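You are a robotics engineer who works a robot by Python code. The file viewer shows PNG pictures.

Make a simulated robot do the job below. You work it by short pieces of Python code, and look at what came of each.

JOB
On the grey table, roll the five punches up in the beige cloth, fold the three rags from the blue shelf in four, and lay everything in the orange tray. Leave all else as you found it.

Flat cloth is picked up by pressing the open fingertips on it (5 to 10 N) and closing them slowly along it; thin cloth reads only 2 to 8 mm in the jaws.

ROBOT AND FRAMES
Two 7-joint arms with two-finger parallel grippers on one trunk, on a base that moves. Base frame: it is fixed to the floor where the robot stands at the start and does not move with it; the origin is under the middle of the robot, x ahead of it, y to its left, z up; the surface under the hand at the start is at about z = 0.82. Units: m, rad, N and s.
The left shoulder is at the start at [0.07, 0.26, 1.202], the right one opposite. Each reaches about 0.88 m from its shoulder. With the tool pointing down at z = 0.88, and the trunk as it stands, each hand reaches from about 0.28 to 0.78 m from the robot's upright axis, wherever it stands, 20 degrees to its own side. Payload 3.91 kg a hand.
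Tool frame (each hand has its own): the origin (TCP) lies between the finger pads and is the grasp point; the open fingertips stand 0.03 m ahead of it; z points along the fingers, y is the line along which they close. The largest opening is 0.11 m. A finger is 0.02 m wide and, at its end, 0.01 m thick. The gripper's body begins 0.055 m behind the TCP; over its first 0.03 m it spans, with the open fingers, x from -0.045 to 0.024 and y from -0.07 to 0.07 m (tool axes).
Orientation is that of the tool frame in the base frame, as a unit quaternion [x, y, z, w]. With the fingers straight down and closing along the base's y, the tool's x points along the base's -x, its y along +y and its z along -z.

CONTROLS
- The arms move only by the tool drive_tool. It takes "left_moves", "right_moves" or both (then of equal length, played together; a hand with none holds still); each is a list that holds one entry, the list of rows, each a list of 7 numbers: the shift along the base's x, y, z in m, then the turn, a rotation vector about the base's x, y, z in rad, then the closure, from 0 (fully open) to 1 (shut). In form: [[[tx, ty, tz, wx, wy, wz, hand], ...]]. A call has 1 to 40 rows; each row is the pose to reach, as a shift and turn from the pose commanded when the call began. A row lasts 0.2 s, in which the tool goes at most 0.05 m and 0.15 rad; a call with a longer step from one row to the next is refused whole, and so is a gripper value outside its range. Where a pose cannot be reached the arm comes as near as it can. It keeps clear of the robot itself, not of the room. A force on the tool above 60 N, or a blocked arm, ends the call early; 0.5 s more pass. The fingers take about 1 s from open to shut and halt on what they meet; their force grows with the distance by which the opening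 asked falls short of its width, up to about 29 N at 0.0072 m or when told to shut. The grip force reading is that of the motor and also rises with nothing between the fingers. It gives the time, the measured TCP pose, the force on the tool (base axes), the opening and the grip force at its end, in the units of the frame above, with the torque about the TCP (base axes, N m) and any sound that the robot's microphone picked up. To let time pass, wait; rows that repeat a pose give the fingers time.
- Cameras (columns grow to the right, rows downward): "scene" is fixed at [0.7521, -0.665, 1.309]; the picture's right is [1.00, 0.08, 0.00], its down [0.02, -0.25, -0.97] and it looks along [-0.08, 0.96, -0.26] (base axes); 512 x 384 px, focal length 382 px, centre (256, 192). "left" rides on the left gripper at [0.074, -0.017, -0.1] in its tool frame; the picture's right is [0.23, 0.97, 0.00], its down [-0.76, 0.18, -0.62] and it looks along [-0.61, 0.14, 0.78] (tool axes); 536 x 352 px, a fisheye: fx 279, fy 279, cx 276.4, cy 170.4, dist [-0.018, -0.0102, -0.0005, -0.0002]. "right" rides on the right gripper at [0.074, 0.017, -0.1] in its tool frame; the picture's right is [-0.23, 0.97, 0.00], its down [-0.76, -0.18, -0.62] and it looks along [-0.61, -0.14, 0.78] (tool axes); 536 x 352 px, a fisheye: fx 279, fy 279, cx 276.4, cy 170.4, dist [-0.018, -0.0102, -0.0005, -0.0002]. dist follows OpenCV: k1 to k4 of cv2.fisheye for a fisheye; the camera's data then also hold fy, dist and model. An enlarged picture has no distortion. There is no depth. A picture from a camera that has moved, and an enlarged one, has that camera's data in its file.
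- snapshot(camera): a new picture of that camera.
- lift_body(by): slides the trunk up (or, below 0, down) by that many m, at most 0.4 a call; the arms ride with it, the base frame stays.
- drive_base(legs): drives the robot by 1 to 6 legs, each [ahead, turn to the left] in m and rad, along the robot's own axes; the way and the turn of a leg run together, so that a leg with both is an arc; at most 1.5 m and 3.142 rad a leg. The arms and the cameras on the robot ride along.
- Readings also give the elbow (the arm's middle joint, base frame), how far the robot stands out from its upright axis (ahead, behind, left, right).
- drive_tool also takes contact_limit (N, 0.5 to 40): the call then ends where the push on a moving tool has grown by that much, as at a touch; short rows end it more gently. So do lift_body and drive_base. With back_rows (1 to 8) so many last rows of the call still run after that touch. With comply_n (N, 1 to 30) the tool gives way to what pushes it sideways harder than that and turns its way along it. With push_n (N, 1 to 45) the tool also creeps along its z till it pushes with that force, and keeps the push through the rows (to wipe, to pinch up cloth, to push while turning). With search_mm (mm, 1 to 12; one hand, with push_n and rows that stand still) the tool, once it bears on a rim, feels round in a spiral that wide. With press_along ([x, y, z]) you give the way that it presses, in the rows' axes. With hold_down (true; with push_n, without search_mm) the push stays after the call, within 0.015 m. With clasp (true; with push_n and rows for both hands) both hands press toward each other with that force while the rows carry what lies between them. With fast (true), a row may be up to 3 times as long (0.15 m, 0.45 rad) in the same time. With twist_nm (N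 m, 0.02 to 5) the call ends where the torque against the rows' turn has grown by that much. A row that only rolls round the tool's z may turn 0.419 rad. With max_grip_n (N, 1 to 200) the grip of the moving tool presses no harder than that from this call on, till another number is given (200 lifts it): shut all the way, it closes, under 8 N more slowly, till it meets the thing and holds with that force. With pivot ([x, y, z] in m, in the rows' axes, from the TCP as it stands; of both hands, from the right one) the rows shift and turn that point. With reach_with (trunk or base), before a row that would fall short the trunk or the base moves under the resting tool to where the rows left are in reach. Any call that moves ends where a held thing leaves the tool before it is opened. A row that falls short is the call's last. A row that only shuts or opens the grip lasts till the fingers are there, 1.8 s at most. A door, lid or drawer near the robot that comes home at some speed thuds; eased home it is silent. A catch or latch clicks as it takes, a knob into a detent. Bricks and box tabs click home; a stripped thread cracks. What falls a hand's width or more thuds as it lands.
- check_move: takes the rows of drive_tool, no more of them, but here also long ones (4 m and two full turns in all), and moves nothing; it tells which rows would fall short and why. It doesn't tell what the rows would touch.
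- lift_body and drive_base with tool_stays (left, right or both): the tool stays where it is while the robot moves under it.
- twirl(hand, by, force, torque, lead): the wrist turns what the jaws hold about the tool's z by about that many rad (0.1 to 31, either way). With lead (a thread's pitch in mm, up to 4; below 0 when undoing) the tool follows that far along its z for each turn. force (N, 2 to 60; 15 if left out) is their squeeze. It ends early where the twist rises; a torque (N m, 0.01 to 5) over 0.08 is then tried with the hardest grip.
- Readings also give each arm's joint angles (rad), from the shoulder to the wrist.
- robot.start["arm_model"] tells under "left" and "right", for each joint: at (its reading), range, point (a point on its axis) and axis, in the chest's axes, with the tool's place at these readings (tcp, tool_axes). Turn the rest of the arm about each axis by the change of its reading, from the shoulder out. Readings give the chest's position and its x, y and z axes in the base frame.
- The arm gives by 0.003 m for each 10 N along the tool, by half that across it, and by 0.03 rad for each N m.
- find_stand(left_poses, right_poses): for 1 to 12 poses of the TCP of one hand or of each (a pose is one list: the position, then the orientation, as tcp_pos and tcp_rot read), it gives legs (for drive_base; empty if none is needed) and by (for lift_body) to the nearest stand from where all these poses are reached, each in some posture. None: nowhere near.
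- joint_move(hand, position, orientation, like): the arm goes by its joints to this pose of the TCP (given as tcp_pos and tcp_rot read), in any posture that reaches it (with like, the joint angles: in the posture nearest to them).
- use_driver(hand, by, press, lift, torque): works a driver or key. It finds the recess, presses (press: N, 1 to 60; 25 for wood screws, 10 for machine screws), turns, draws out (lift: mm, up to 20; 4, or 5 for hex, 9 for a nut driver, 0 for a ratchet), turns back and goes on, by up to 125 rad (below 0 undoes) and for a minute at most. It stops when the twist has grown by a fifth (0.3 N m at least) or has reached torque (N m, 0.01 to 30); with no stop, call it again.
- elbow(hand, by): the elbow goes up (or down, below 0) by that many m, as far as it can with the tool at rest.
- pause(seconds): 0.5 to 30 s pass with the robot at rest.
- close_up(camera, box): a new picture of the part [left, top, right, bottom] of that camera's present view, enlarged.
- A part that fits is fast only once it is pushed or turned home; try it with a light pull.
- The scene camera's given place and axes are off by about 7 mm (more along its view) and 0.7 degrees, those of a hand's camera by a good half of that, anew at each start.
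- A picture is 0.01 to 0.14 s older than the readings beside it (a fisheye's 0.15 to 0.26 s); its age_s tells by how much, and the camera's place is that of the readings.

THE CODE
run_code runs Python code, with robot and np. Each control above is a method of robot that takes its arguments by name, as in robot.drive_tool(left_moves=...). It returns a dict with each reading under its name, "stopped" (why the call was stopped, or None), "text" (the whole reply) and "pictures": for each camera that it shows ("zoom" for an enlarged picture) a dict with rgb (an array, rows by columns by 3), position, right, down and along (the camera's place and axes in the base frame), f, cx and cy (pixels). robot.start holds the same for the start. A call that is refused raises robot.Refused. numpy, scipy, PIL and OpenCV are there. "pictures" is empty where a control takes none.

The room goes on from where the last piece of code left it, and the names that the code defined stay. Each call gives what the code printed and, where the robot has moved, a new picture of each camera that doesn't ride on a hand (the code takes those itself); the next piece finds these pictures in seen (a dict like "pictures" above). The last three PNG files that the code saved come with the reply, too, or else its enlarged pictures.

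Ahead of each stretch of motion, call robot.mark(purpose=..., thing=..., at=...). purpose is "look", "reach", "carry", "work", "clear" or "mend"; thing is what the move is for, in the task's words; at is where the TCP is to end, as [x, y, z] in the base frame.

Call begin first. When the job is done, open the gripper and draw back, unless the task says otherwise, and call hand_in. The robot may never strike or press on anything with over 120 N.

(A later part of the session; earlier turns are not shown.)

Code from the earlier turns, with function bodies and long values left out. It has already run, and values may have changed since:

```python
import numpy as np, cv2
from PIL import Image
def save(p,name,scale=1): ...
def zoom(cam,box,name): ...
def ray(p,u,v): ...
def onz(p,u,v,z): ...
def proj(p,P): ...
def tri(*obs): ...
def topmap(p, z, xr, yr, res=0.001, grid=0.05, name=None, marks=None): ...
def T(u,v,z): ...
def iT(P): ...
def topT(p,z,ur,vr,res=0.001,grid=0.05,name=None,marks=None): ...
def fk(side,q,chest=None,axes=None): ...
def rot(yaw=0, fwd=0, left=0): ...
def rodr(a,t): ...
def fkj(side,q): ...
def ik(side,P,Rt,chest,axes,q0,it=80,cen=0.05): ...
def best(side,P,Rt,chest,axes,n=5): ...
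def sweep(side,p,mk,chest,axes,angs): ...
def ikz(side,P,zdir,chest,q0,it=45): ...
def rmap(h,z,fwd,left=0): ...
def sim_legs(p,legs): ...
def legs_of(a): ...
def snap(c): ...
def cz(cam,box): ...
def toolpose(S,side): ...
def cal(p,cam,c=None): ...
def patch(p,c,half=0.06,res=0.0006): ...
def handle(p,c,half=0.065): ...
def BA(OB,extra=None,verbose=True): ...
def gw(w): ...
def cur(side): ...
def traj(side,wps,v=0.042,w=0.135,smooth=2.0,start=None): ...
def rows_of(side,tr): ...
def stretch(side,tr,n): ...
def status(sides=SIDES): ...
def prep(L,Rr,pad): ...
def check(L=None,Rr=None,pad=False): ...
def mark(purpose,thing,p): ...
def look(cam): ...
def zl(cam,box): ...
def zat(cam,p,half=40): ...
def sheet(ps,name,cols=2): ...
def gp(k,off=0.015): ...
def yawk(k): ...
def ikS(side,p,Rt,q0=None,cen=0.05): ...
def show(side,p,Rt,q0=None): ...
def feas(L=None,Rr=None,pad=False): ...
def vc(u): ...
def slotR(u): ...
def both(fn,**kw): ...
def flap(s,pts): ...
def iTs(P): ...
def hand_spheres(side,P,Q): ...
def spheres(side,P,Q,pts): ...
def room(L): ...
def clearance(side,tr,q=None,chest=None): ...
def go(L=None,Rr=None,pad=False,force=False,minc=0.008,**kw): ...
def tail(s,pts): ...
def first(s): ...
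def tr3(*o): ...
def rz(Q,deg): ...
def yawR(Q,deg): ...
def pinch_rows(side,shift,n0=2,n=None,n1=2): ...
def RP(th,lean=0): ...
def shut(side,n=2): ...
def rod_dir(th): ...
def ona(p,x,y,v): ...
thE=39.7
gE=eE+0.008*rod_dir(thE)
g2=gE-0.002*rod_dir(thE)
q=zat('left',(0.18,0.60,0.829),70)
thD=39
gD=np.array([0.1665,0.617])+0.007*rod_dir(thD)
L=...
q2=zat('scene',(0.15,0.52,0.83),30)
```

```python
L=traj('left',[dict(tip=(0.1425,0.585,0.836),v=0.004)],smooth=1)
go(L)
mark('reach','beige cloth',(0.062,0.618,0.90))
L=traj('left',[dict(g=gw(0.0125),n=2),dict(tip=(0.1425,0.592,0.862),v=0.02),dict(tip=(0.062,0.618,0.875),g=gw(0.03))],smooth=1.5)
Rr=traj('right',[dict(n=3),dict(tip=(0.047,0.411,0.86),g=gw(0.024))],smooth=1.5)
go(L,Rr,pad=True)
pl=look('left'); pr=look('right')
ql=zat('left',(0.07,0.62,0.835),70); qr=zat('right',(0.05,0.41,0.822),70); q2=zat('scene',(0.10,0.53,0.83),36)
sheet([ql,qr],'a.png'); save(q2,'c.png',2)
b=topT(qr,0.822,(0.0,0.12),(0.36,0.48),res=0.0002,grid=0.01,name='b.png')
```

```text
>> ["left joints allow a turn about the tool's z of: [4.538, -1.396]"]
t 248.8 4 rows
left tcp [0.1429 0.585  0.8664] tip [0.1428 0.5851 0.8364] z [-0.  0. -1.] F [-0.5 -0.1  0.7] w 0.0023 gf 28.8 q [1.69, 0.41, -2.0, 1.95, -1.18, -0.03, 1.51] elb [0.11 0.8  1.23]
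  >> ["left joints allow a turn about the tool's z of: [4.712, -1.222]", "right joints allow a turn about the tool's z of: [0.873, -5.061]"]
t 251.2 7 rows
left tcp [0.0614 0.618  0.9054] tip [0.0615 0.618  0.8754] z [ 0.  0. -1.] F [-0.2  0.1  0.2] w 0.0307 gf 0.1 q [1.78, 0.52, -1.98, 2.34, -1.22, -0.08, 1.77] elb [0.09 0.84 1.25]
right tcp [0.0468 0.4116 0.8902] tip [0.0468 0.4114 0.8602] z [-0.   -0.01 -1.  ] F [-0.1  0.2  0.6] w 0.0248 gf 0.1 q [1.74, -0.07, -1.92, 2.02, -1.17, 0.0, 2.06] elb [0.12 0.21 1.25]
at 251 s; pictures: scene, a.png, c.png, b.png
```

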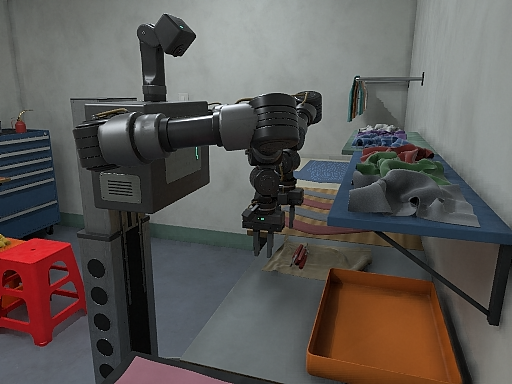

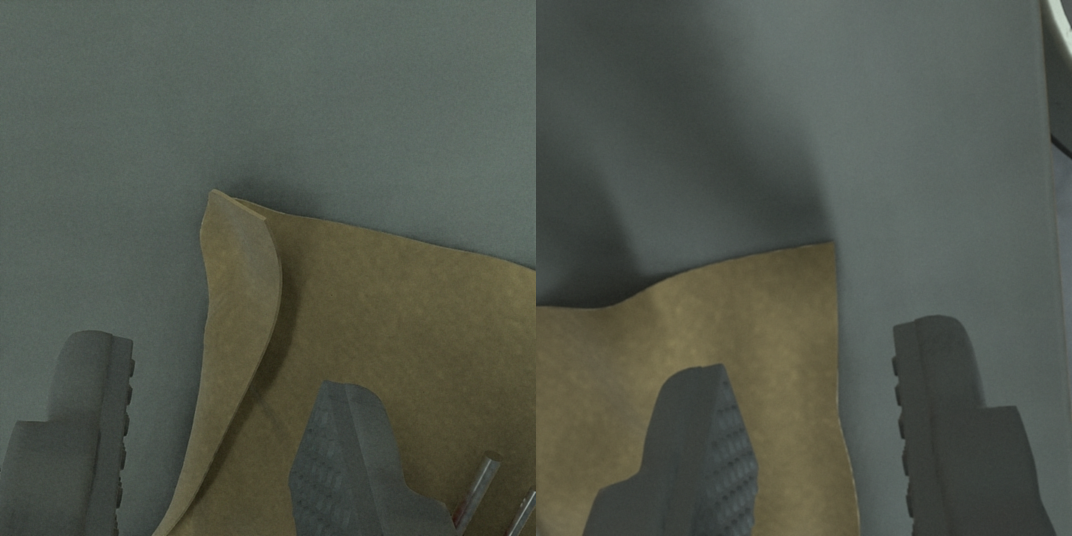

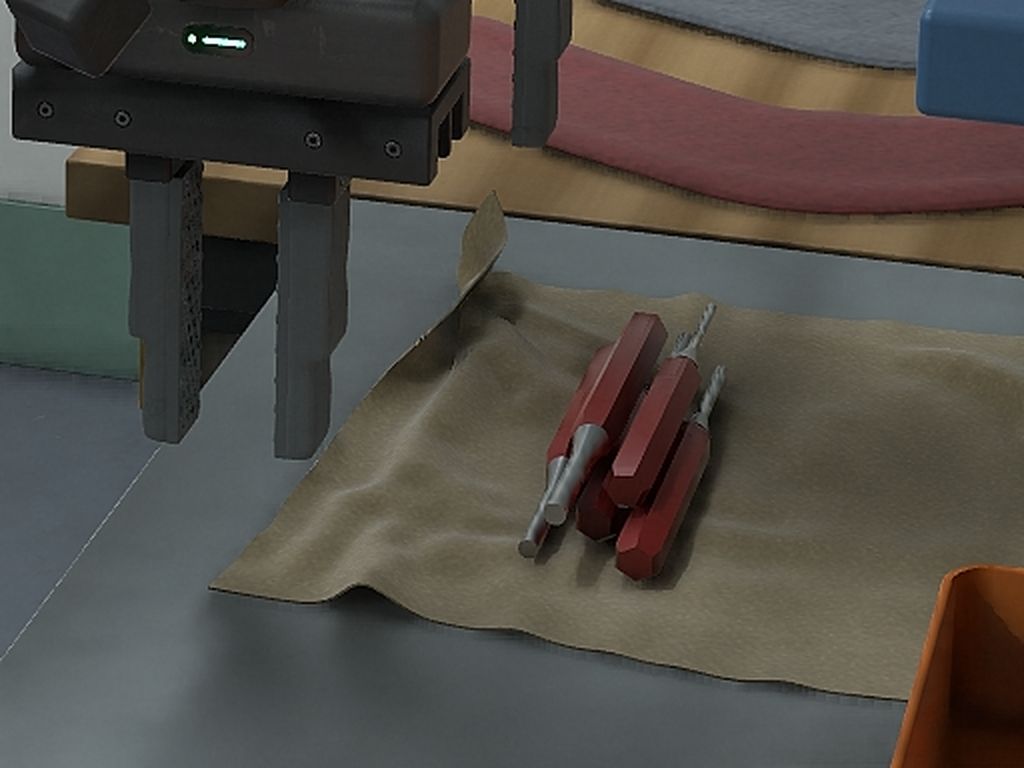

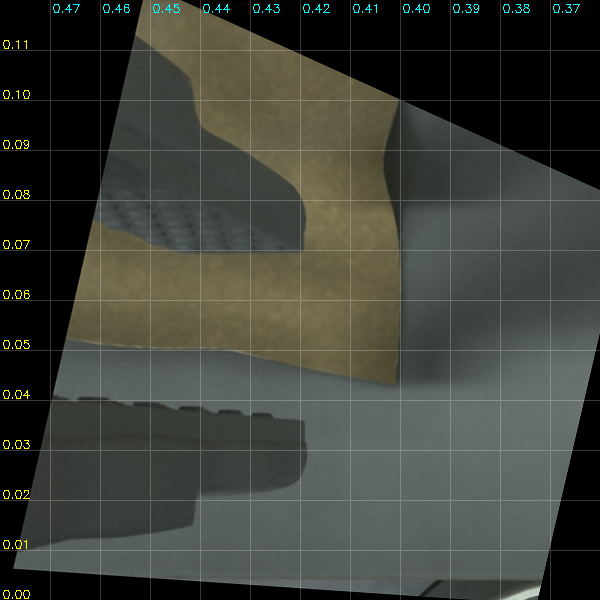

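```python
print(tr3((ql,265,218),(q2,495/2,191/2)))
print(tr3((ql,281,275),(q2,508/2,235/2)))
print(tr3((ql,215,190),(q2,462/2,240/2)))
for (x,y) in [(281,270),(272,320),(250,375),(215,460)]:
    print([np.round(iT(onz(ql,x,y,z)),3) for z in (0.835,0.845)])
```

```text
(array([0.0662, 0.6395, 0.8467]), array([1.3, 1.3]))
(array([0.0735, 0.6268, 0.8375]), array([1.3, 1.3]))
(array([0.0575, 0.6368, 0.8301]), array([0.5, 0.5]))
[array([0.072, 0.627, 0.835]), array([0.07 , 0.63 , 0.845])]
[array([0.074, 0.616, 0.835]), array([0.072, 0.621, 0.845])]
[array([0.073, 0.604, 0.835]), array([0.071, 0.609, 0.845])]
[array([0.071, 0.582, 0.835]), array([0.069, 0.588, 0.845])]
at 251 s; pictures: none, as the robot has not moved
```

```python
mark('reach','beige cloth',(0.066,0.622,0.865))
L=traj('left',[dict(tip=(0.066,0.622,0.86)),dict(tip=(0.066,0.622,0.834),v=0.015)],smooth=1)
Rr=traj('right',[dict(tip=(0.0575,0.414,0.845),g=gw(0.019)),dict(tip=(0.0575,0.414,0.8238),v=0.012)],smooth=1)
go(L,Rr,pad=True)
shut('left',1)
go(None,pinch_rows('right',(0.007,0)),push_n=6.5)
ql=zat('left',(0.07,0.62,0.835),70); qr=zat('right',(0.06,0.41,0.822),70); q2=zat('scene',(0.10,0.53,0.83),36)
sheet([ql,qr],'a.png'); save(q2,'c.png',2)
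```

```text
>> ["left joints allow a turn about the tool's z of: [4.712, -1.222]", "right joints allow a turn about the tool's z of: [1.047, -5.061]"]
t 253.0 4 rows
left tcp [0.0662 0.622  0.8633] tip [0.0662 0.622  0.8333] z [ 0.  0. -1.] F [-0.3  0.3  0.2] w 0.0307 gf 0.1 q [1.68, 0.52, -2.02, 2.27, -1.2, -0.18, 1.69] elb [0.09 0.84 1.22]
right tcp [0.0575 0.414  0.8536] tip [0.0574 0.4139 0.8236] z [-0.   -0.01 -1.  ] F [-0.3 -0.2  0.5] w 0.0187 gf 0.0 q [1.68, -0.09, -1.99, 1.93, -1.13, -0.04, 1.99] elb [0.12 0.21 1.22]
  >> ["left joints allow a turn about the tool's z of: [4.712, -1.222]"]
t 253.8 1 rows
left tcp [0.0663 0.6221 0.8632] tip [0.0664 0.6222 0.8332] z [ 0.  0. -1.] F [-0.4  0.3  0.4] w 0.0017 gf 29.2 q [1.68, 0.52, -2.02, 2.27, -1.2, -0.18, 1.69] elb [0.09 0.84 1.22]
  >> ["right joints allow a turn about the tool's z of: [1.047, -5.061]"]
t 255.6 8 rows
right tcp [0.0641 0.4145 0.8517] tip [0.0641 0.4144 0.8217] z [ 0.   -0.01 -1.  ] F [-1.5  0.2  6.3] w 0.0017 gf 28.9 q [1.68, -0.09, -2.0, 1.91, -1.13, -0.04, 1.96] elb [0.12 0.21 1.22]
at 256 s; pictures: scene, a.png, c.png
```

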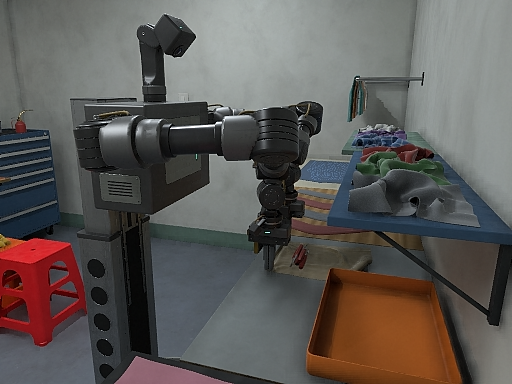

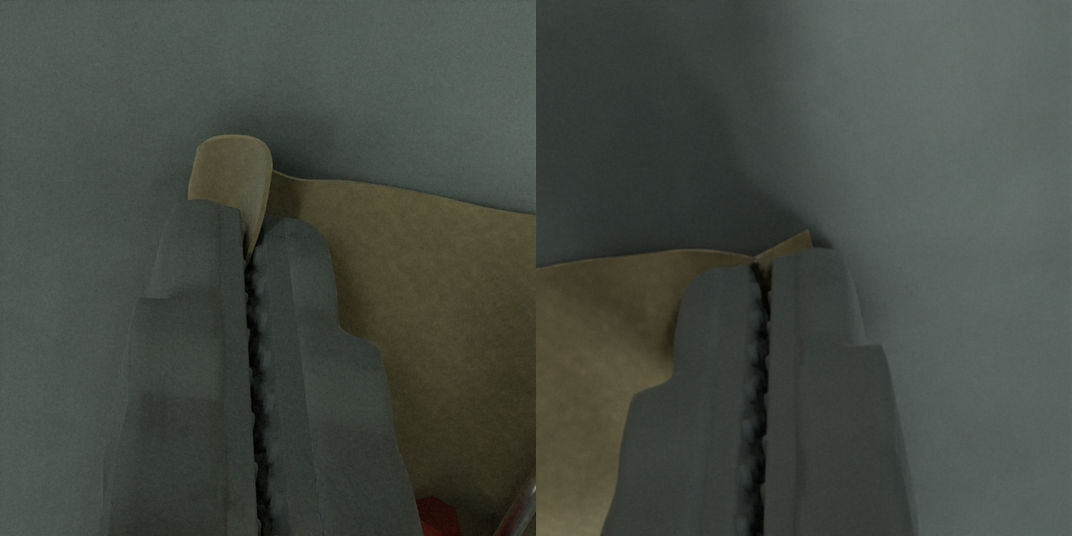

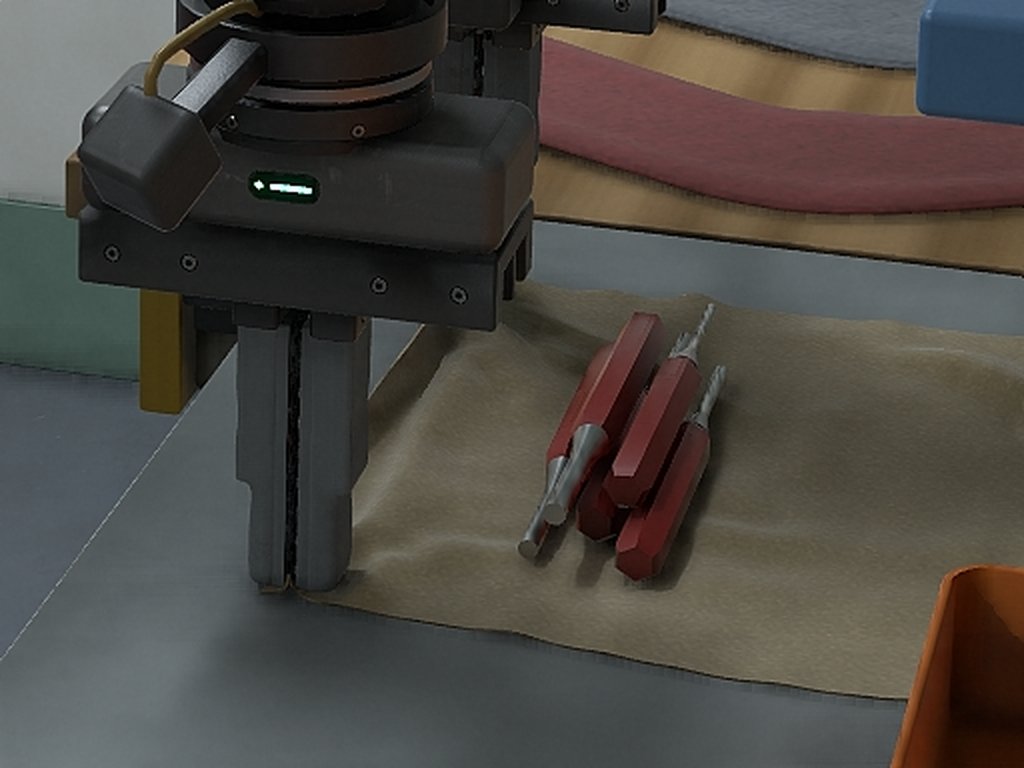

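```python
mark('work','beige cloth',(0.16,0.52,0.864))
pL=[(0.074,0.852),(0.090,0.868),(0.118,0.877),(0.148,0.865),(0.162,0.847),(0.163,0.835)]
pR=[(0.069,0.842),(0.084,0.860),(0.112,0.871),(0.141,0.862),(0.155,0.846),(0.157,0.836)]
L=traj('left',[dict(tip=(u,0.623,z),n=1.6) for u,z in pL],smooth=1.5)
Rr=traj('right',[dict(tip=(u,0.412,z),n=1.6) for u,z in pR],smooth=1.5)
go(L,Rr,pad=True)
ql=zat('left',(0.14,0.60,0.835),88); qr=zat('right',(0.14,0.43,0.83),88); q2=zat('scene',(0.14,0.50,0.83),36)
sheet([ql,qr],'a.png'); save(q2,'c.png',2)
```

```text
>> ["left joints allow a turn about the tool's z of: [4.363, -1.571]", "right joints allow a turn about the tool's z of: [1.396, -4.887]"]
t 258.5 12 rows
left tcp [0.1632 0.6226 0.8654] tip [0.1633 0.6226 0.8354] z [ 0. -0. -1.] F [-0.4 -1.3  0.1] w 0.0017 gf 28.9 q [1.71, 0.49, -2.03, 1.9, -1.16, -0.01, 1.38] elb [0.09 0.83 1.23]
right tcp [0.1569 0.4119 0.864 ] tip [0.157  0.4117 0.834 ] z [ 0.   -0.01 -1.  ] F [-0.5  1.7  0.8] w 0.0017 gf 29.2 q [1.72, -0.06, -2.03, 1.61, -1.1, 0.13, 1.66] elb [0.12 0.2  1.23]
at 259 s; pictures: scene, a.png, c.png
```

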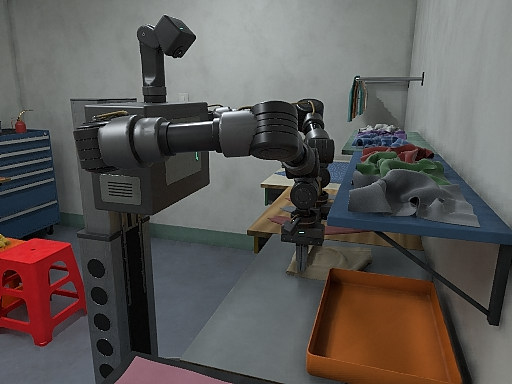

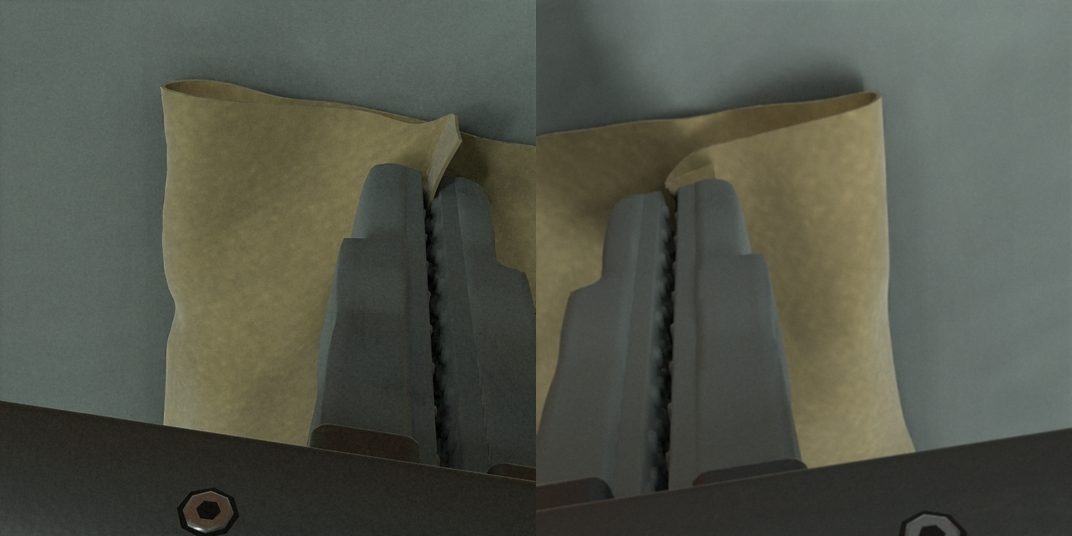

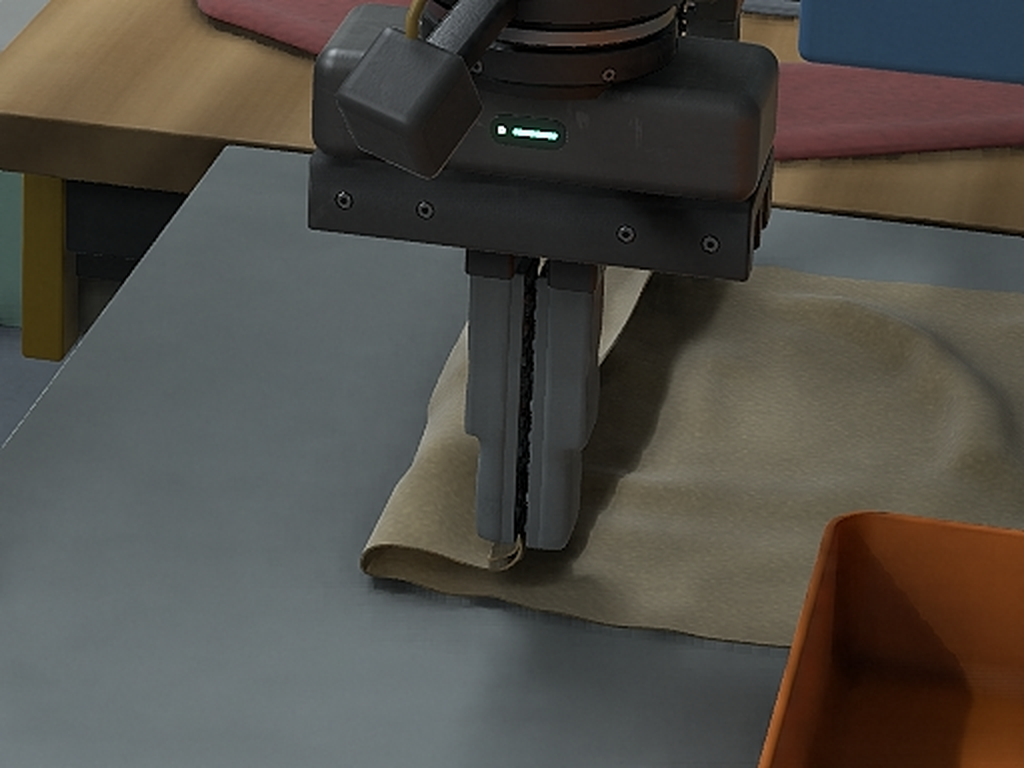

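```python
L=traj('left',[dict(tip=(0.166,0.621,0.831),n=1.5),dict(g=gw(0.016),n=2),dict(tip=(0.170,0.621,0.865),n=2)],smooth=1)
Rr=traj('right',[dict(tip=(0.161,0.414,0.831),n=1.5),dict(g=gw(0.016),n=2),dict(tip=(0.165,0.414,0.865),n=2)],smooth=1)
mark('clear','beige cloth',(0.168,0.52,0.895))
go(L,Rr,pad=True)
q2=zat('scene',(0.14,0.50,0.83),36); save(q2,'c.png',2)
ql=zat('left',(0.14,0.60,0.835),88); qr=zat('right',(0.14,0.43,0.83),88); sheet([ql,qr],'a.png')
for lean in (30,35,40,45):
  for side,tip in (('left',(0.315,0.635)),('right',(0.29,0.435))):
    Q=rot(-180 if side=='left' else 180,lean)
    tr=traj(side,[dict(tip=(0.22,tip[1],0.885),R=rot(-135 if side=='left' else 135,lean*0.7)),dict(tip=(tip[0]-0.015,tip[1],0.865),R=Q,g=gw(0.03)),dict(tip=(*tip,0.8265))])
    c=clearance(side,tr); print(lean,side,min(c,key=lambda x:x[0]),c[-1],feas(*((tr,None) if side=='left' else (None,tr)))[0])
```

```text
>> ["left joints allow a turn about the tool's z of: [4.538, -1.571]", "right joints allow a turn about the tool's z of: [1.396, -4.887]"]
t 261.8 7 rows
left tcp [0.1703 0.6213 0.8948] tip [0.1702 0.6214 0.8648] z [-0.  0. -1.] F [-0.1  0.2 -0.1] w 0.0166 gf 0.0 q [1.76, 0.49, -2.0, 1.9, -1.2, 0.06, 1.38] elb [0.09 0.83 1.25]
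right tcp [0.1652 0.414  0.8946] tip [0.1652 0.4138 0.8646] z [ 0.   -0.01 -1.  ] F [-0.2  0.1  0.3] w 0.0164 gf 0.0 q [1.77, -0.05, -2.0, 1.6, -1.14, 0.18, 1.65] elb [0.12 0.2  1.25]
30 left (0.0021136726144450196, 'forearm', 'green shelf') (0.0021136726144450196, 'forearm', 'green shelf') True
30 right (0.01216597015311652, 'body', 'tray front') (0.01216597015311652, 'body', 'tray front') True
35 left (0.009726237348975923, 'j5', 'green shelf') (0.010703423522873241, 'j5', 'green shelf') True
35 right (0.0085409163630425, 'body', 'tray front') (0.0085409163630425, 'body', 'tray front') True
40 left (0.019762356116111317, 'j5', 'green shelf') (0.021702323917108822, 'j5', 'green shelf') True
40 right (0.007503374055012229, 'body', 'tray front') (0.007503374055012229, 'body', 'tray front') True
45 left (0.03189791875999739, 'j5', 'green shelf') (0.03531663770326266, 'j5', 'green shelf') True
45 right (0.009478768477229586, 'body', 'tray front') (0.009478768477229586, 'body', 'tray front') True
at 262 s; pictures: scene, c.png, a.png
```

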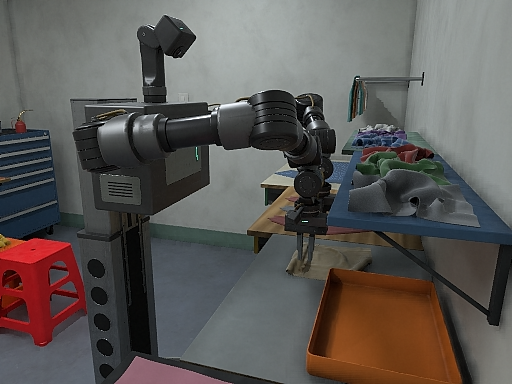

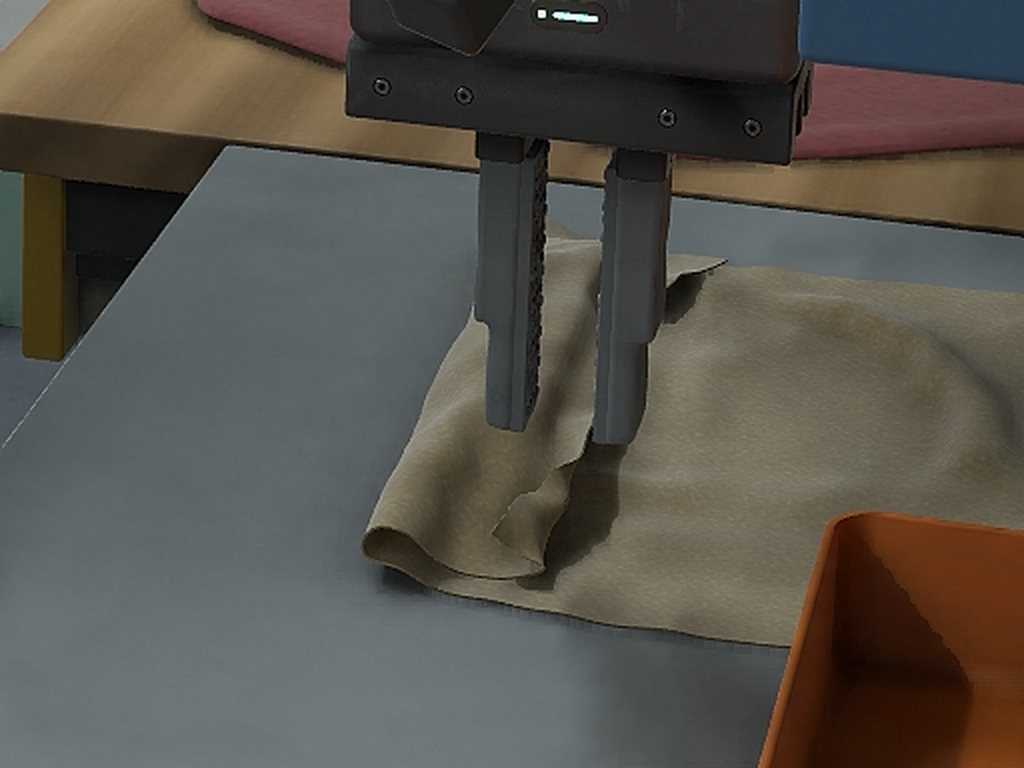

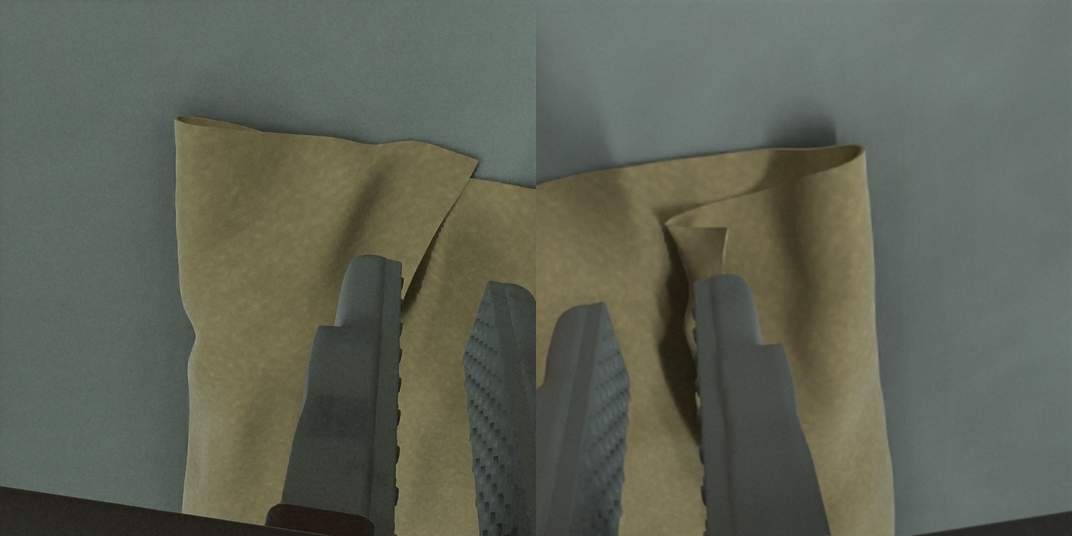

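```python
mark('reach','beige cloth',(0.285,0.54,0.89))
L=traj('left',[dict(tip=(0.22,0.63,0.875),R=rot(-130,24)),dict(tip=(0.295,0.635,0.858),R=rot(-180,42),g=gw(0.026))],smooth=2)
Rr=traj('right',[dict(tip=(0.21,0.43,0.88),R=rot(130,20)),dict(tip=(0.270,0.44,0.868),R=rot(180,33),g=gw(0.03))],smooth=2)
go(L,Rr,pad=True)
pl=look('left'); pr=look('right')
ql=zat('left',(0.31,0.63,0.825),88); qr=zat('right',(0.29,0.44,0.83),88); sheet([ql,qr],'a.png')
a=topT(pl,0.822,(0.2,0.4),(0.5,0.7),res=0.0004,grid=0.02); b=topT(pr,0.83,(0.2,0.4),(0.36,0.56),res=0.0004,grid=0.02); sheet([a,b],'b.png')
q2=zat('scene',(0.24,0.50,0.85),45); save(q2,'c.png',2)
```

```text
>> ["left joints allow a turn about the tool's z of: [2.793, -3.491]", "right joints allow a turn about the tool's z of: [2.967, -2.094]"]
t 265.5 15 rows
left tcp [0.2743 0.6352 0.8803] tip [0.2944 0.6353 0.858 ] z [ 0.67  0.   -0.74] F [-0.3  0.4  0.1] w 0.0265 gf 0.0 q [1.7, 0.53, -2.17, 1.94, -0.82, -0.8, -0.3] elb [0.09 0.84 1.22]
right tcp [0.2537 0.4395 0.8928] tip [0.27   0.4395 0.8676] z [ 0.54  0.   -0.84] F [-0.6  0.4  0.8] w 0.0304 gf 0.1 q [1.76, -0.17, -2.12, 1.56, -1.08, -0.37, 0.18] elb [0.11 0.24 1.25]
at 266 s; pictures: scene, a.png, b.png, c.png
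```

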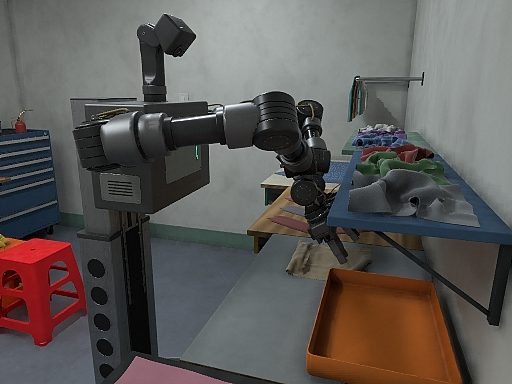

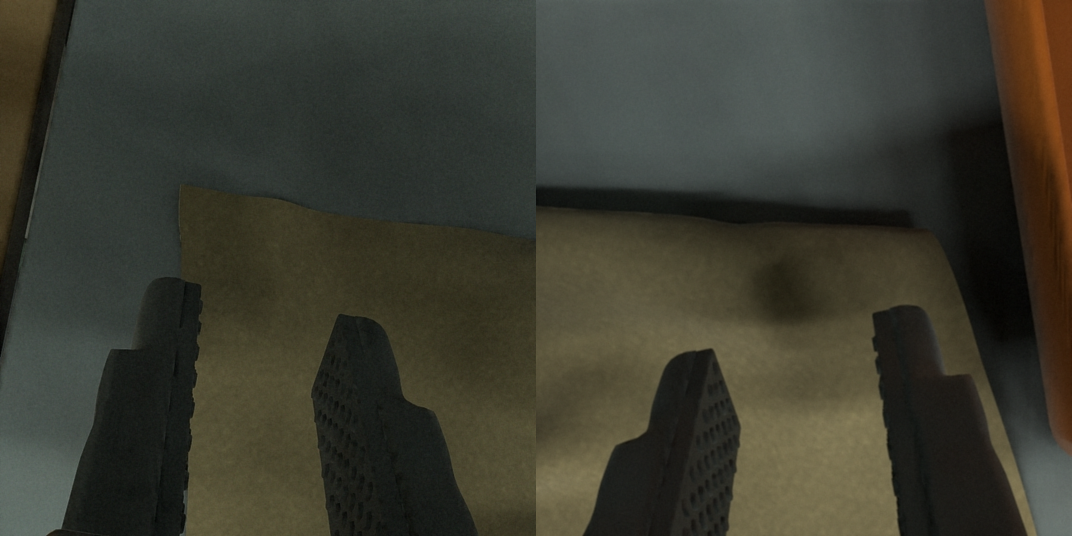

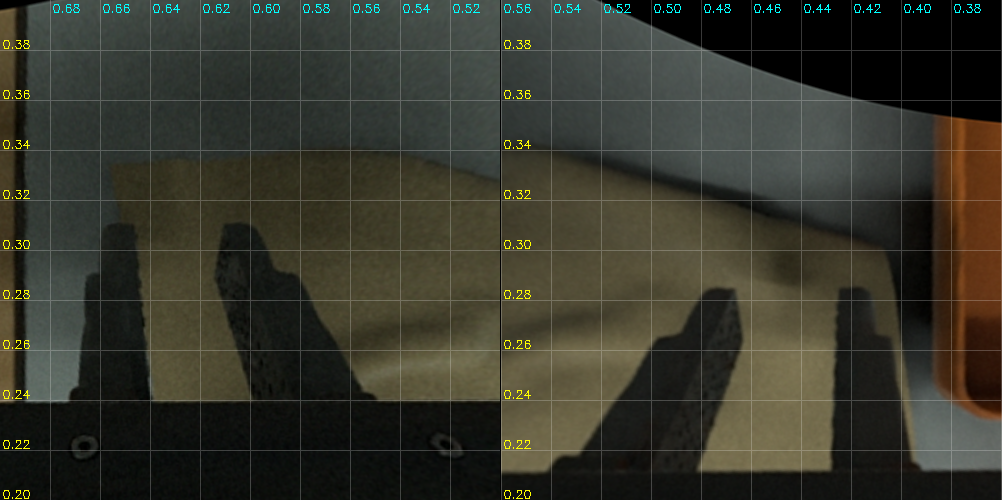

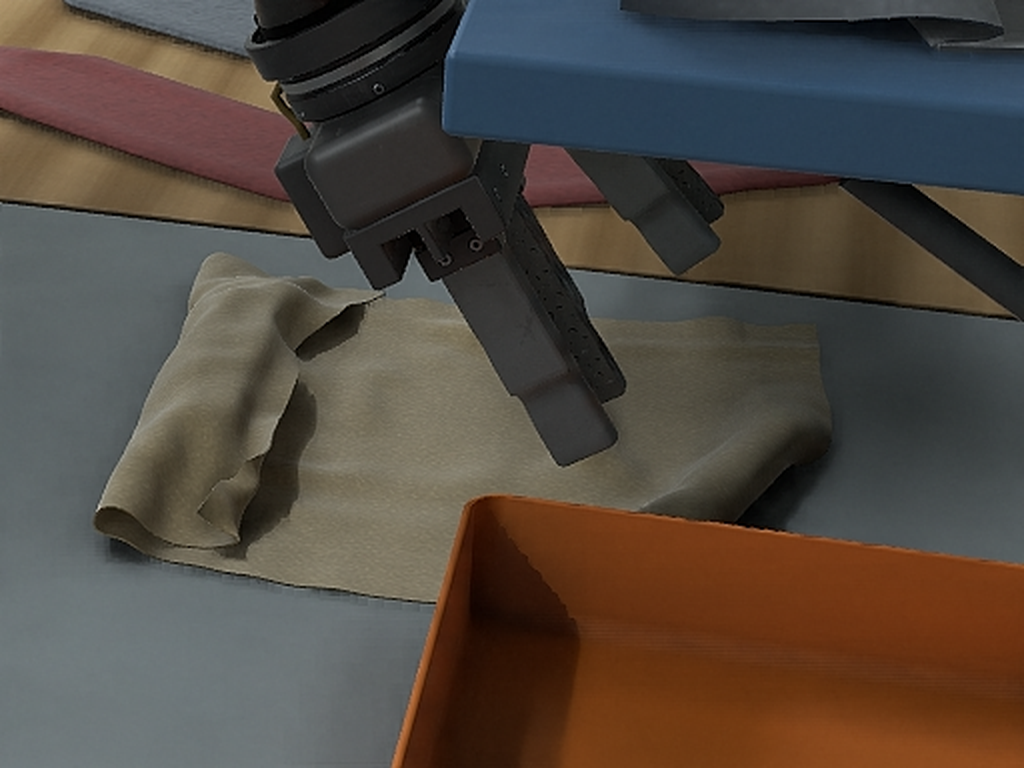

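```python
mark('reach','beige cloth',(0.30,0.53,0.853))
L=traj('left',[dict(tip=(0.326,0.632,0.845)),dict(tip=(0.327,0.632,0.8305),v=0.008)],smooth=1)
Rr=traj('right',[dict(tip=(0.293,0.433,0.852),R=rot(180,31),g=gw(0.026)),dict(tip=(0.293,0.433,0.830),v=0.012)],smooth=1)
go(L,Rr,pad=True,minc=0.005)
ql=zat('left',(0.32,0.63,0.825),88); qr=zat('right',(0.29,0.44,0.83),88); sheet([ql,qr],'a.png')
```

```text
clearance left row 1 0.016 ('j5', 'green shelf')
  clearance right row 3 0.014 ('body', 'tray front')
  >> ["left joints allow a turn about the tool's z of: [2.793, -6.283]", "right joints allow a turn about the tool's z of: [3.316, -3.316]"]
t 266.8 4 rows
left tcp [0.3074 0.6322 0.8523] tip [0.3275 0.6322 0.83  ] z [ 0.67  0.   -0.74] F [-0.3  0.   0.2] w 0.0265 gf 0.2 q [1.62, 0.5, -2.18, 1.78, -0.7, -0.75, -0.45] elb [0.09 0.83 1.2 ]
right tcp [0.2778 0.4332 0.8559] tip [0.2933 0.433  0.8302] z [ 0.52 -0.01 -0.86] F [-0.3  0.3  1.1] w 0.0265 gf 0.1 q [1.65, -0.15, -2.11, 1.4, -1.05, -0.38, 0.01] elb [0.12 0.24 1.21]
at 267 s; pictures: scene, a.png
```

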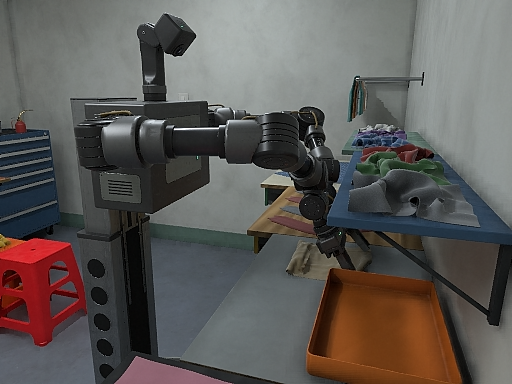

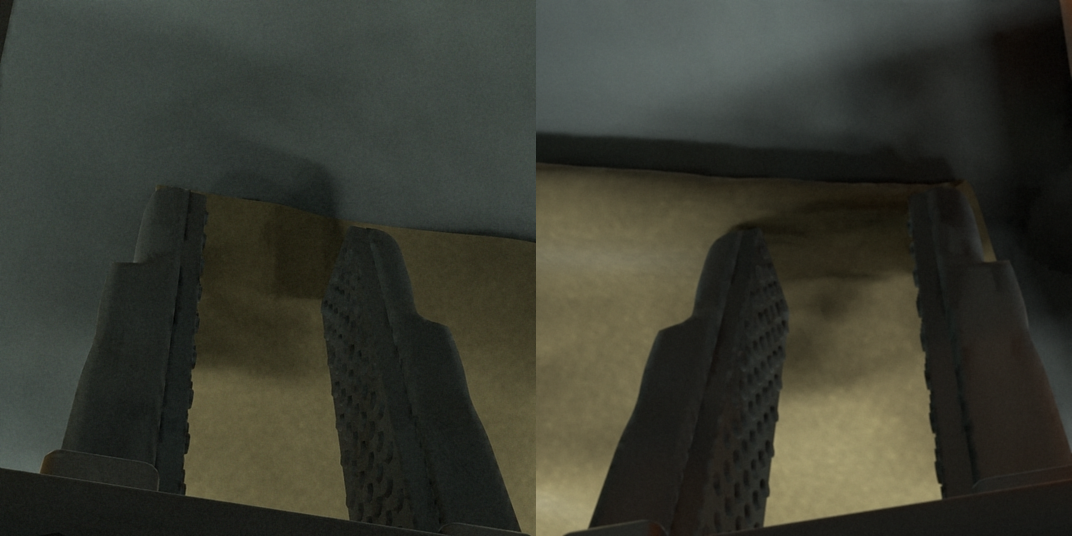

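```python
go(pinch_rows('left',(0,-0.011)),pinch_rows('right',(0,0.007)),push_n=6.5,press_along=[0,0,-1],minc=0.005)
ql=zat('left',(0.32,0.62,0.825),88); qr=zat('right',(0.29,0.44,0.83),88); sheet([ql,qr],'a.png')
q2=zat('scene',(0.24,0.50,0.85),45); save(q2,'c.png',2)
```

```text
clearance left row 1 0.019 ('forearm', 'green shelf')
  clearance right row 2 0.015 ('body', 'tray front')
  off left [-0.0001 -0.001  -0.0029] 0.007
  >> ["left joints allow a turn about the tool's z of: [2.793, -6.283]", "right joints allow a turn about the tool's z of: [3.316, -3.316]"]
t 269.3 9 rows
left tcp [0.3072 0.6202 0.8494] tip [0.3275 0.6202 0.8273] z [ 0.67  0.   -0.74] F [-0.9  0.7  6.7] w 0.0019 gf 28.7 q [1.61, 0.47, -2.17, 1.76, -0.71, -0.76, -0.44] elb [0.1  0.82 1.19]
right tcp [0.2772 0.4398 0.8532] tip [0.2927 0.4397 0.8276] z [ 0.52 -0.   -0.85] F [-0.6 -1.1  6.8] w 0.0061 gf 11.4 q [1.64, -0.17, -2.11, 1.38, -1.04, -0.38, 0.0] elb [0.12 0.24 1.2 ]
at 269 s; pictures: scene, a.png, c.png
```

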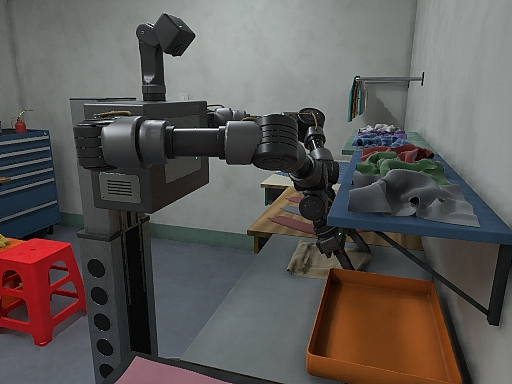

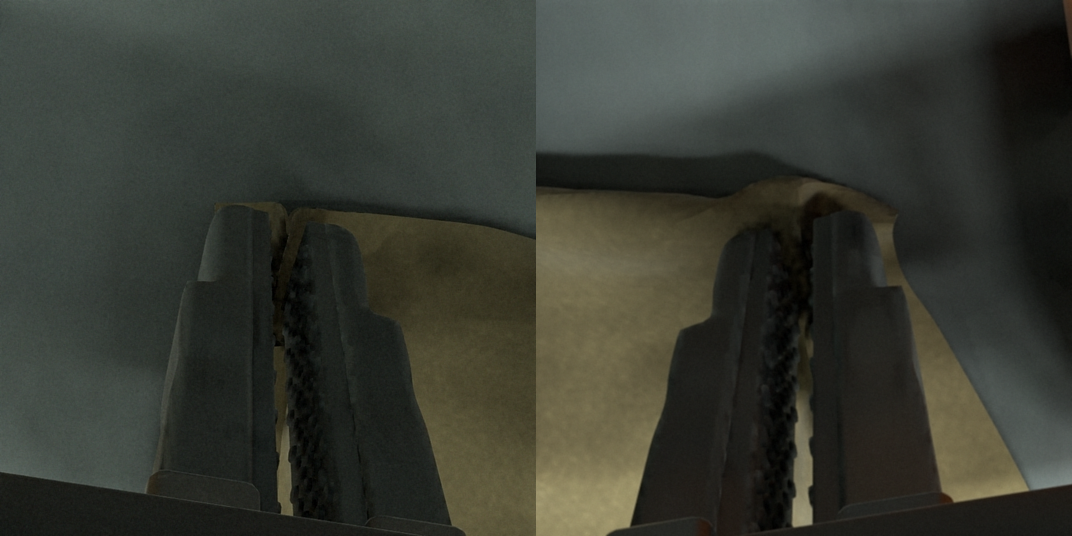

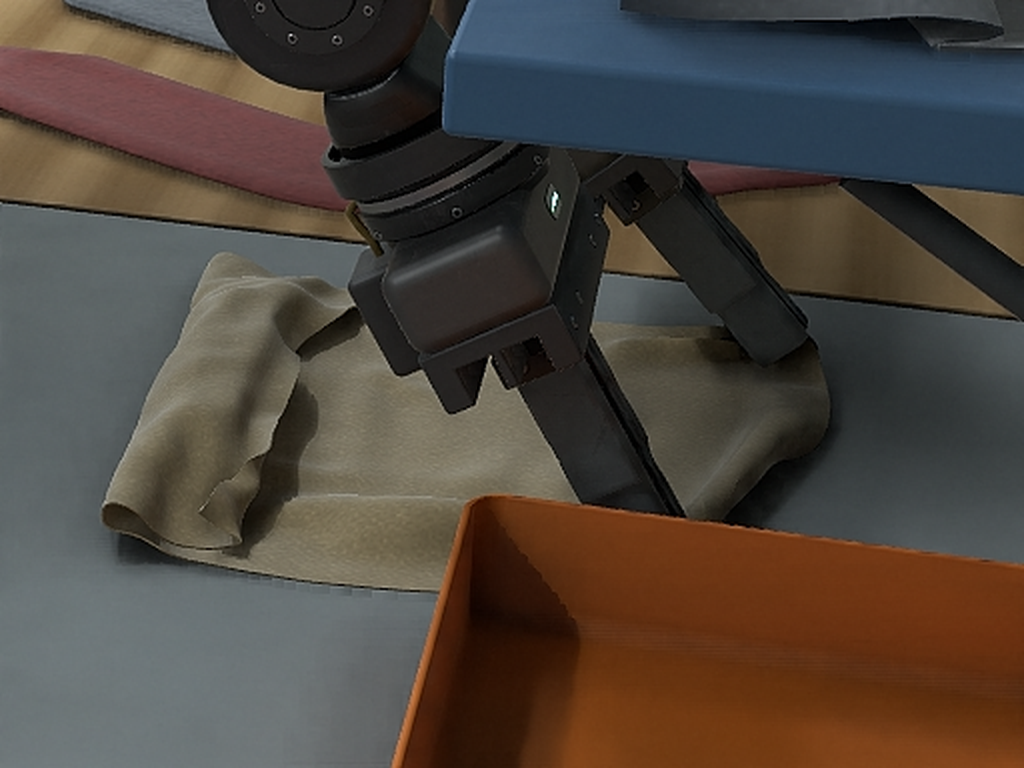

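```python
def lowtip(u,v,z,fwd):
    a=np.radians(fwd); return (u+0.01*np.cos(a)*np.sign(fwd if abs(fwd)>1 else 1)*min(1,abs(fwd)/20),v,z+0.01*abs(np.sin(a)))
wl=[(0.305,0.850,42),(0.270,0.888,42),(0.218,0.932,36),(0.157,0.968,22),(0.088,0.958,6),(0.040,0.913,-8),(0.024,0.865,-15)]
wr=[(0.277,0.848,32),(0.253,0.880,33),(0.212,0.918,30),(0.157,0.943,20),(0.103,0.930,6),(0.068,0.897,-8),(0.056,0.862,-15)]
L=traj('left',[dict(tip=lowtip(u,0.621,z,f),R=rot(-180,f),n=2.2) for u,z,f in wl],smooth=1.5)
Rr=traj('right',[dict(tip=lowtip(u,0.438,z,f),R=rot(180,f),n=2.2) for u,z,f in wr],smooth=1.5)
print(len(L),len(Rr),feas(L,Rr,True))
for s,t in (('left',L),('right',Rr)):
    c=clearance(s,t); print(s,[ (round(x[0],3),x[1]) for x in c])
print(np.round(iT(L[-1][0]+0.03*L[-1][1][:,2]),4),np.round(iT(Rr[-1][0]+0.03*Rr[-1][1][:,2]),4))
```

```text
17 17 (True, 'every row is in reach')
left [(0.023, 'forearm'), (0.025, 'forearm'), (0.029, 'j5'), (0.039, 'j5'), (0.041, 'camera'), (0.028, 'camera'), (0.025, 'camera'), (0.032, 'camera'), (0.042, 'camera'), (0.052, 'camera'), (0.06, 'camera'), (0.071, 'camera'), (0.087, 'camera'), (0.108, 'camera'), (0.118, 'j5'), (0.107, 'j5'), (0.104, 'j5')]
right [(0.016, 'body'), (0.026, 'body'), (0.039, 'body'), (0.055, 'body'), (0.046, 'camera'), (0.032, 'camera'), (0.025, 'camera'), (0.027, 'camera'), (0.036, 'camera'), (0.047, 'camera'), (0.06, 'camera'), (0.073, 'camera'), (0.088, 'camera'), (0.106, 'camera'), (0.096, 'elbow'), (0.088, 'elbow'), (0.085, 'elbow')]
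[0.0168 0.621  0.8676] [0.0488 0.438  0.8646]
at 269 s; pictures: scene
```

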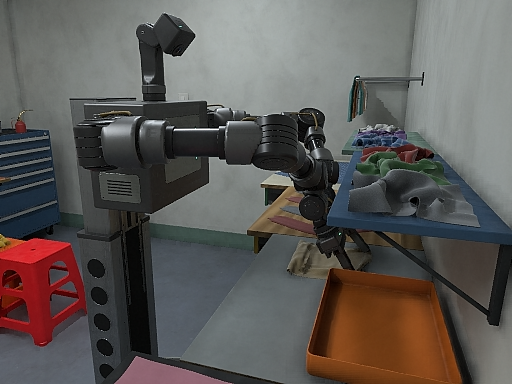

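```python
def lowtip(u,v,z,fwd):
    a=np.radians(fwd); return (u+0.01*np.cos(a),v,z+0.01*np.sin(a))
L=traj('left',[dict(tip=lowtip(u,0.621,z,f),R=rot(-180,f),n=2.2) for u,z,f in wl],smooth=1.5)
Rr=traj('right',[dict(tip=lowtip(u,0.438,z,f),R=rot(180,f),n=2.2) for u,z,f in wr],smooth=1.5)
mark('work','beige cloth',(0.05,0.53,0.893))
go(L,Rr,pad=True)
pl=look('left'); pr=look('right'); sheet([pl,pr],'a.png',cols=1)
im=Image.open('a.png'); im.resize((int(im.width*1.6),int(im.height*1.6)),Image.LANCZOS).save('a.png')
q2=zat('scene',(0.11,0.50,0.85),40); save(q2,'c.png',2)
```

```text
clearance left row 0 0.023 ('forearm', 'green shelf')
  clearance right row 0 0.016 ('body', 'tray front')
  off left [-0.0001  0.0005 -0.0034] 0.008
  >> ["left joints allow a turn about the tool's z of: [2.967, -2.967]", "right joints allow a turn about the tool's z of: [2.793, -3.491]"]
t 273.2 17 rows
left tcp [0.0413 0.6215 0.888 ] tip [0.0334 0.6215 0.8591] z [-0.26  0.   -0.96] F [ 0.3 -0.4  0.2] w 0.0019 gf 28.8 q [1.78, 0.5, -2.1, 2.2, -1.1, 0.18, 0.06] elb [0.09 0.83 1.25]
right tcp [0.0736 0.4381 0.8863] tip [0.0657 0.4382 0.8574] z [-0.26  0.   -0.96] F [0.5 0.5 0.4] w 0.0017 gf 28.9 q [1.71, -0.09, -1.95, 1.68, -1.11, 0.35, 0.21] elb [0.12 0.21 1.23]
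at 273 s; pictures: scene, a.png, c.png
```

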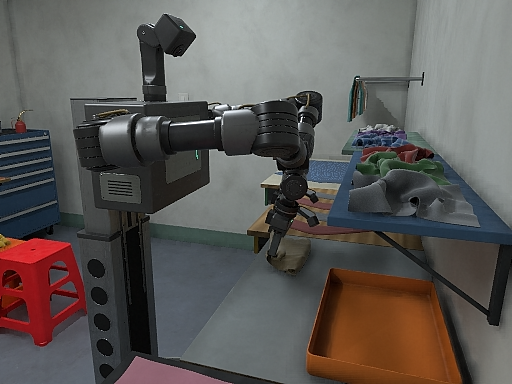

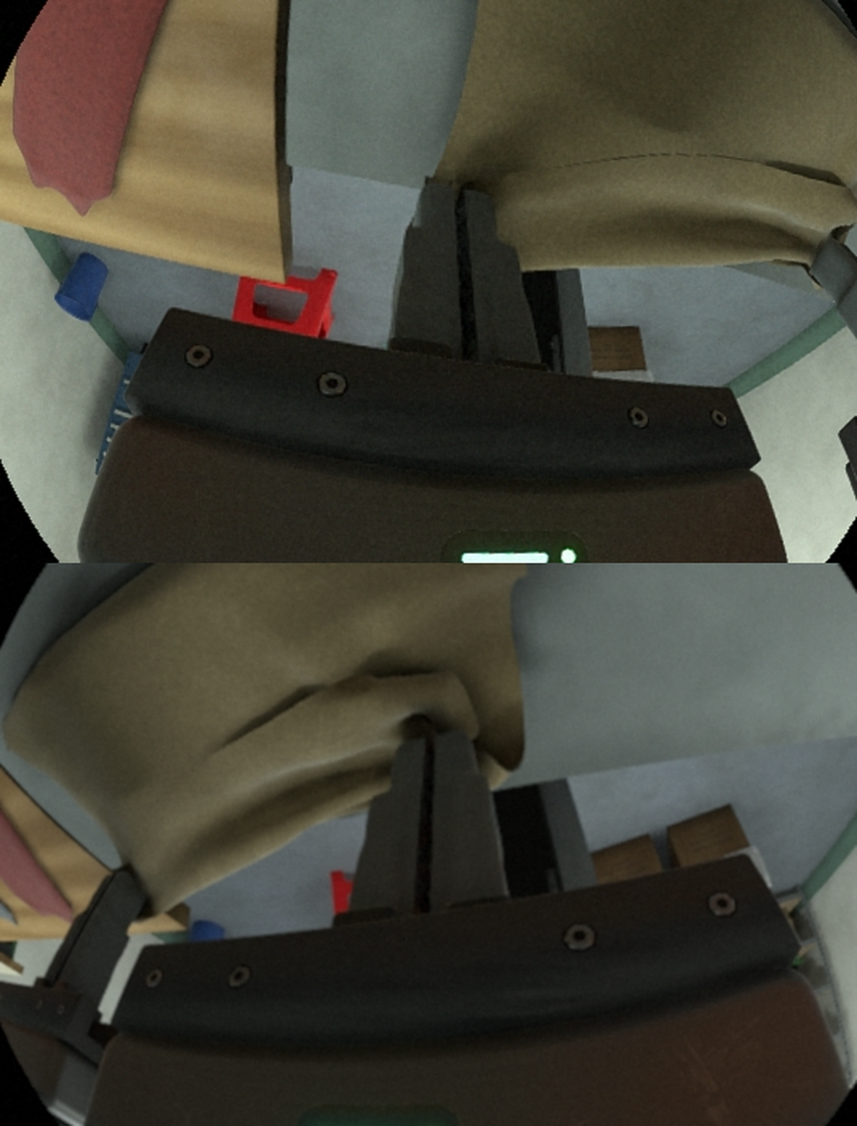

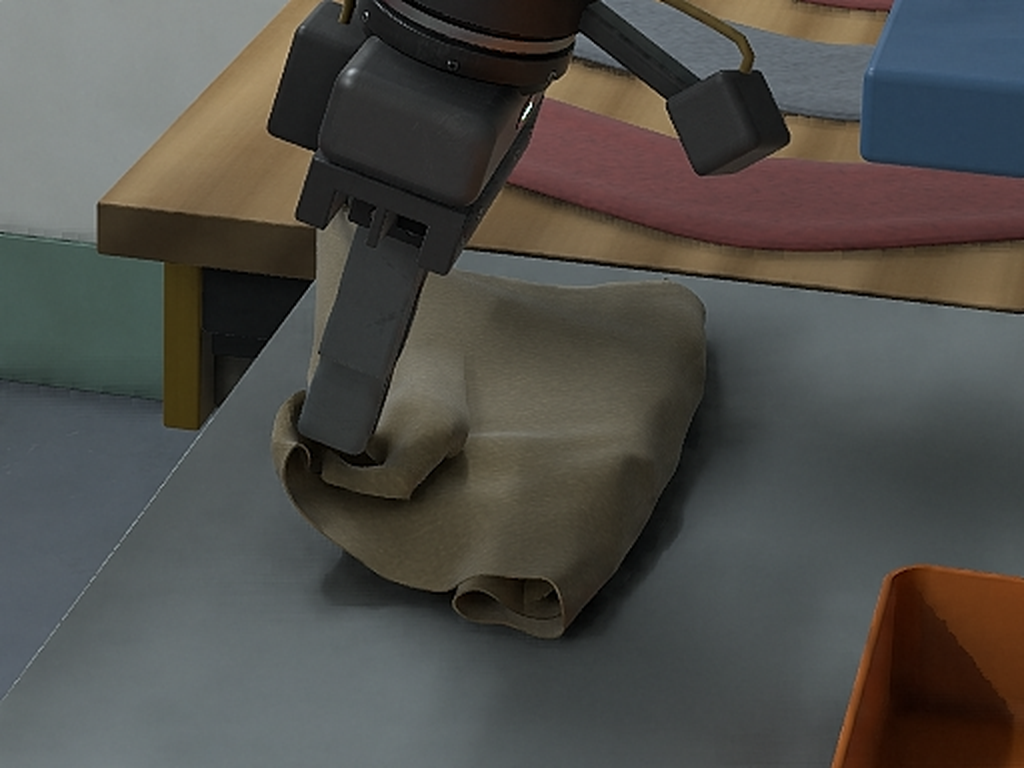

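```python
L=traj('left',[dict(tip=lowtip(0.014,0.621,0.850,-8),R=rot(-180,-8),n=2),dict(tip=lowtip(0.012,0.621,0.833,0),R=rot(-180,0),n=2)],smooth=1)
Rr=traj('right',[dict(tip=lowtip(0.048,0.436,0.850,-8),R=rot(180,-8),n=2),dict(tip=lowtip(0.046,0.436,0.835,0),R=rot(180,0),n=2)],smooth=1)
go(L,Rr,pad=True)
q2=zat('scene',(0.11,0.50,0.85),40); save(q2,'c.png',2)
pl=look('left'); pr=look('right'); sheet([pl,pr],'a.png',cols=1)
im=Image.open('a.png'); im.resize((int(im.width*1.6),int(im.height*1.6)),Image.LANCZOS).save('a.png')
```

```text
>> ["left joints allow a turn about the tool's z of: [3.142, -2.618]", "right joints allow a turn about the tool's z of: [2.618, -3.491]"]
t 274.7 5 rows
left tcp [0.022  0.6209 0.8624] tip [0.0219 0.6208 0.8324] z [-0. -0. -1.] F [ 0.3 -0.4  0. ] w 0.0019 gf 29.7 q [1.72, 0.47, -2.13, 2.42, -1.13, -0.26, 0.28] elb [0.1  0.82 1.23]
right tcp [0.0567 0.4357 0.8646] tip [0.0565 0.4356 0.8346] z [-0.01 -0.   -1.  ] F [0.3 0.5 0.4] w 0.0017 gf 29.3 q [1.7, -0.14, -1.97, 1.89, -1.13, 0.0, 0.43] elb [0.12 0.23 1.23]
at 275 s; pictures: scene, c.png, a.png
```

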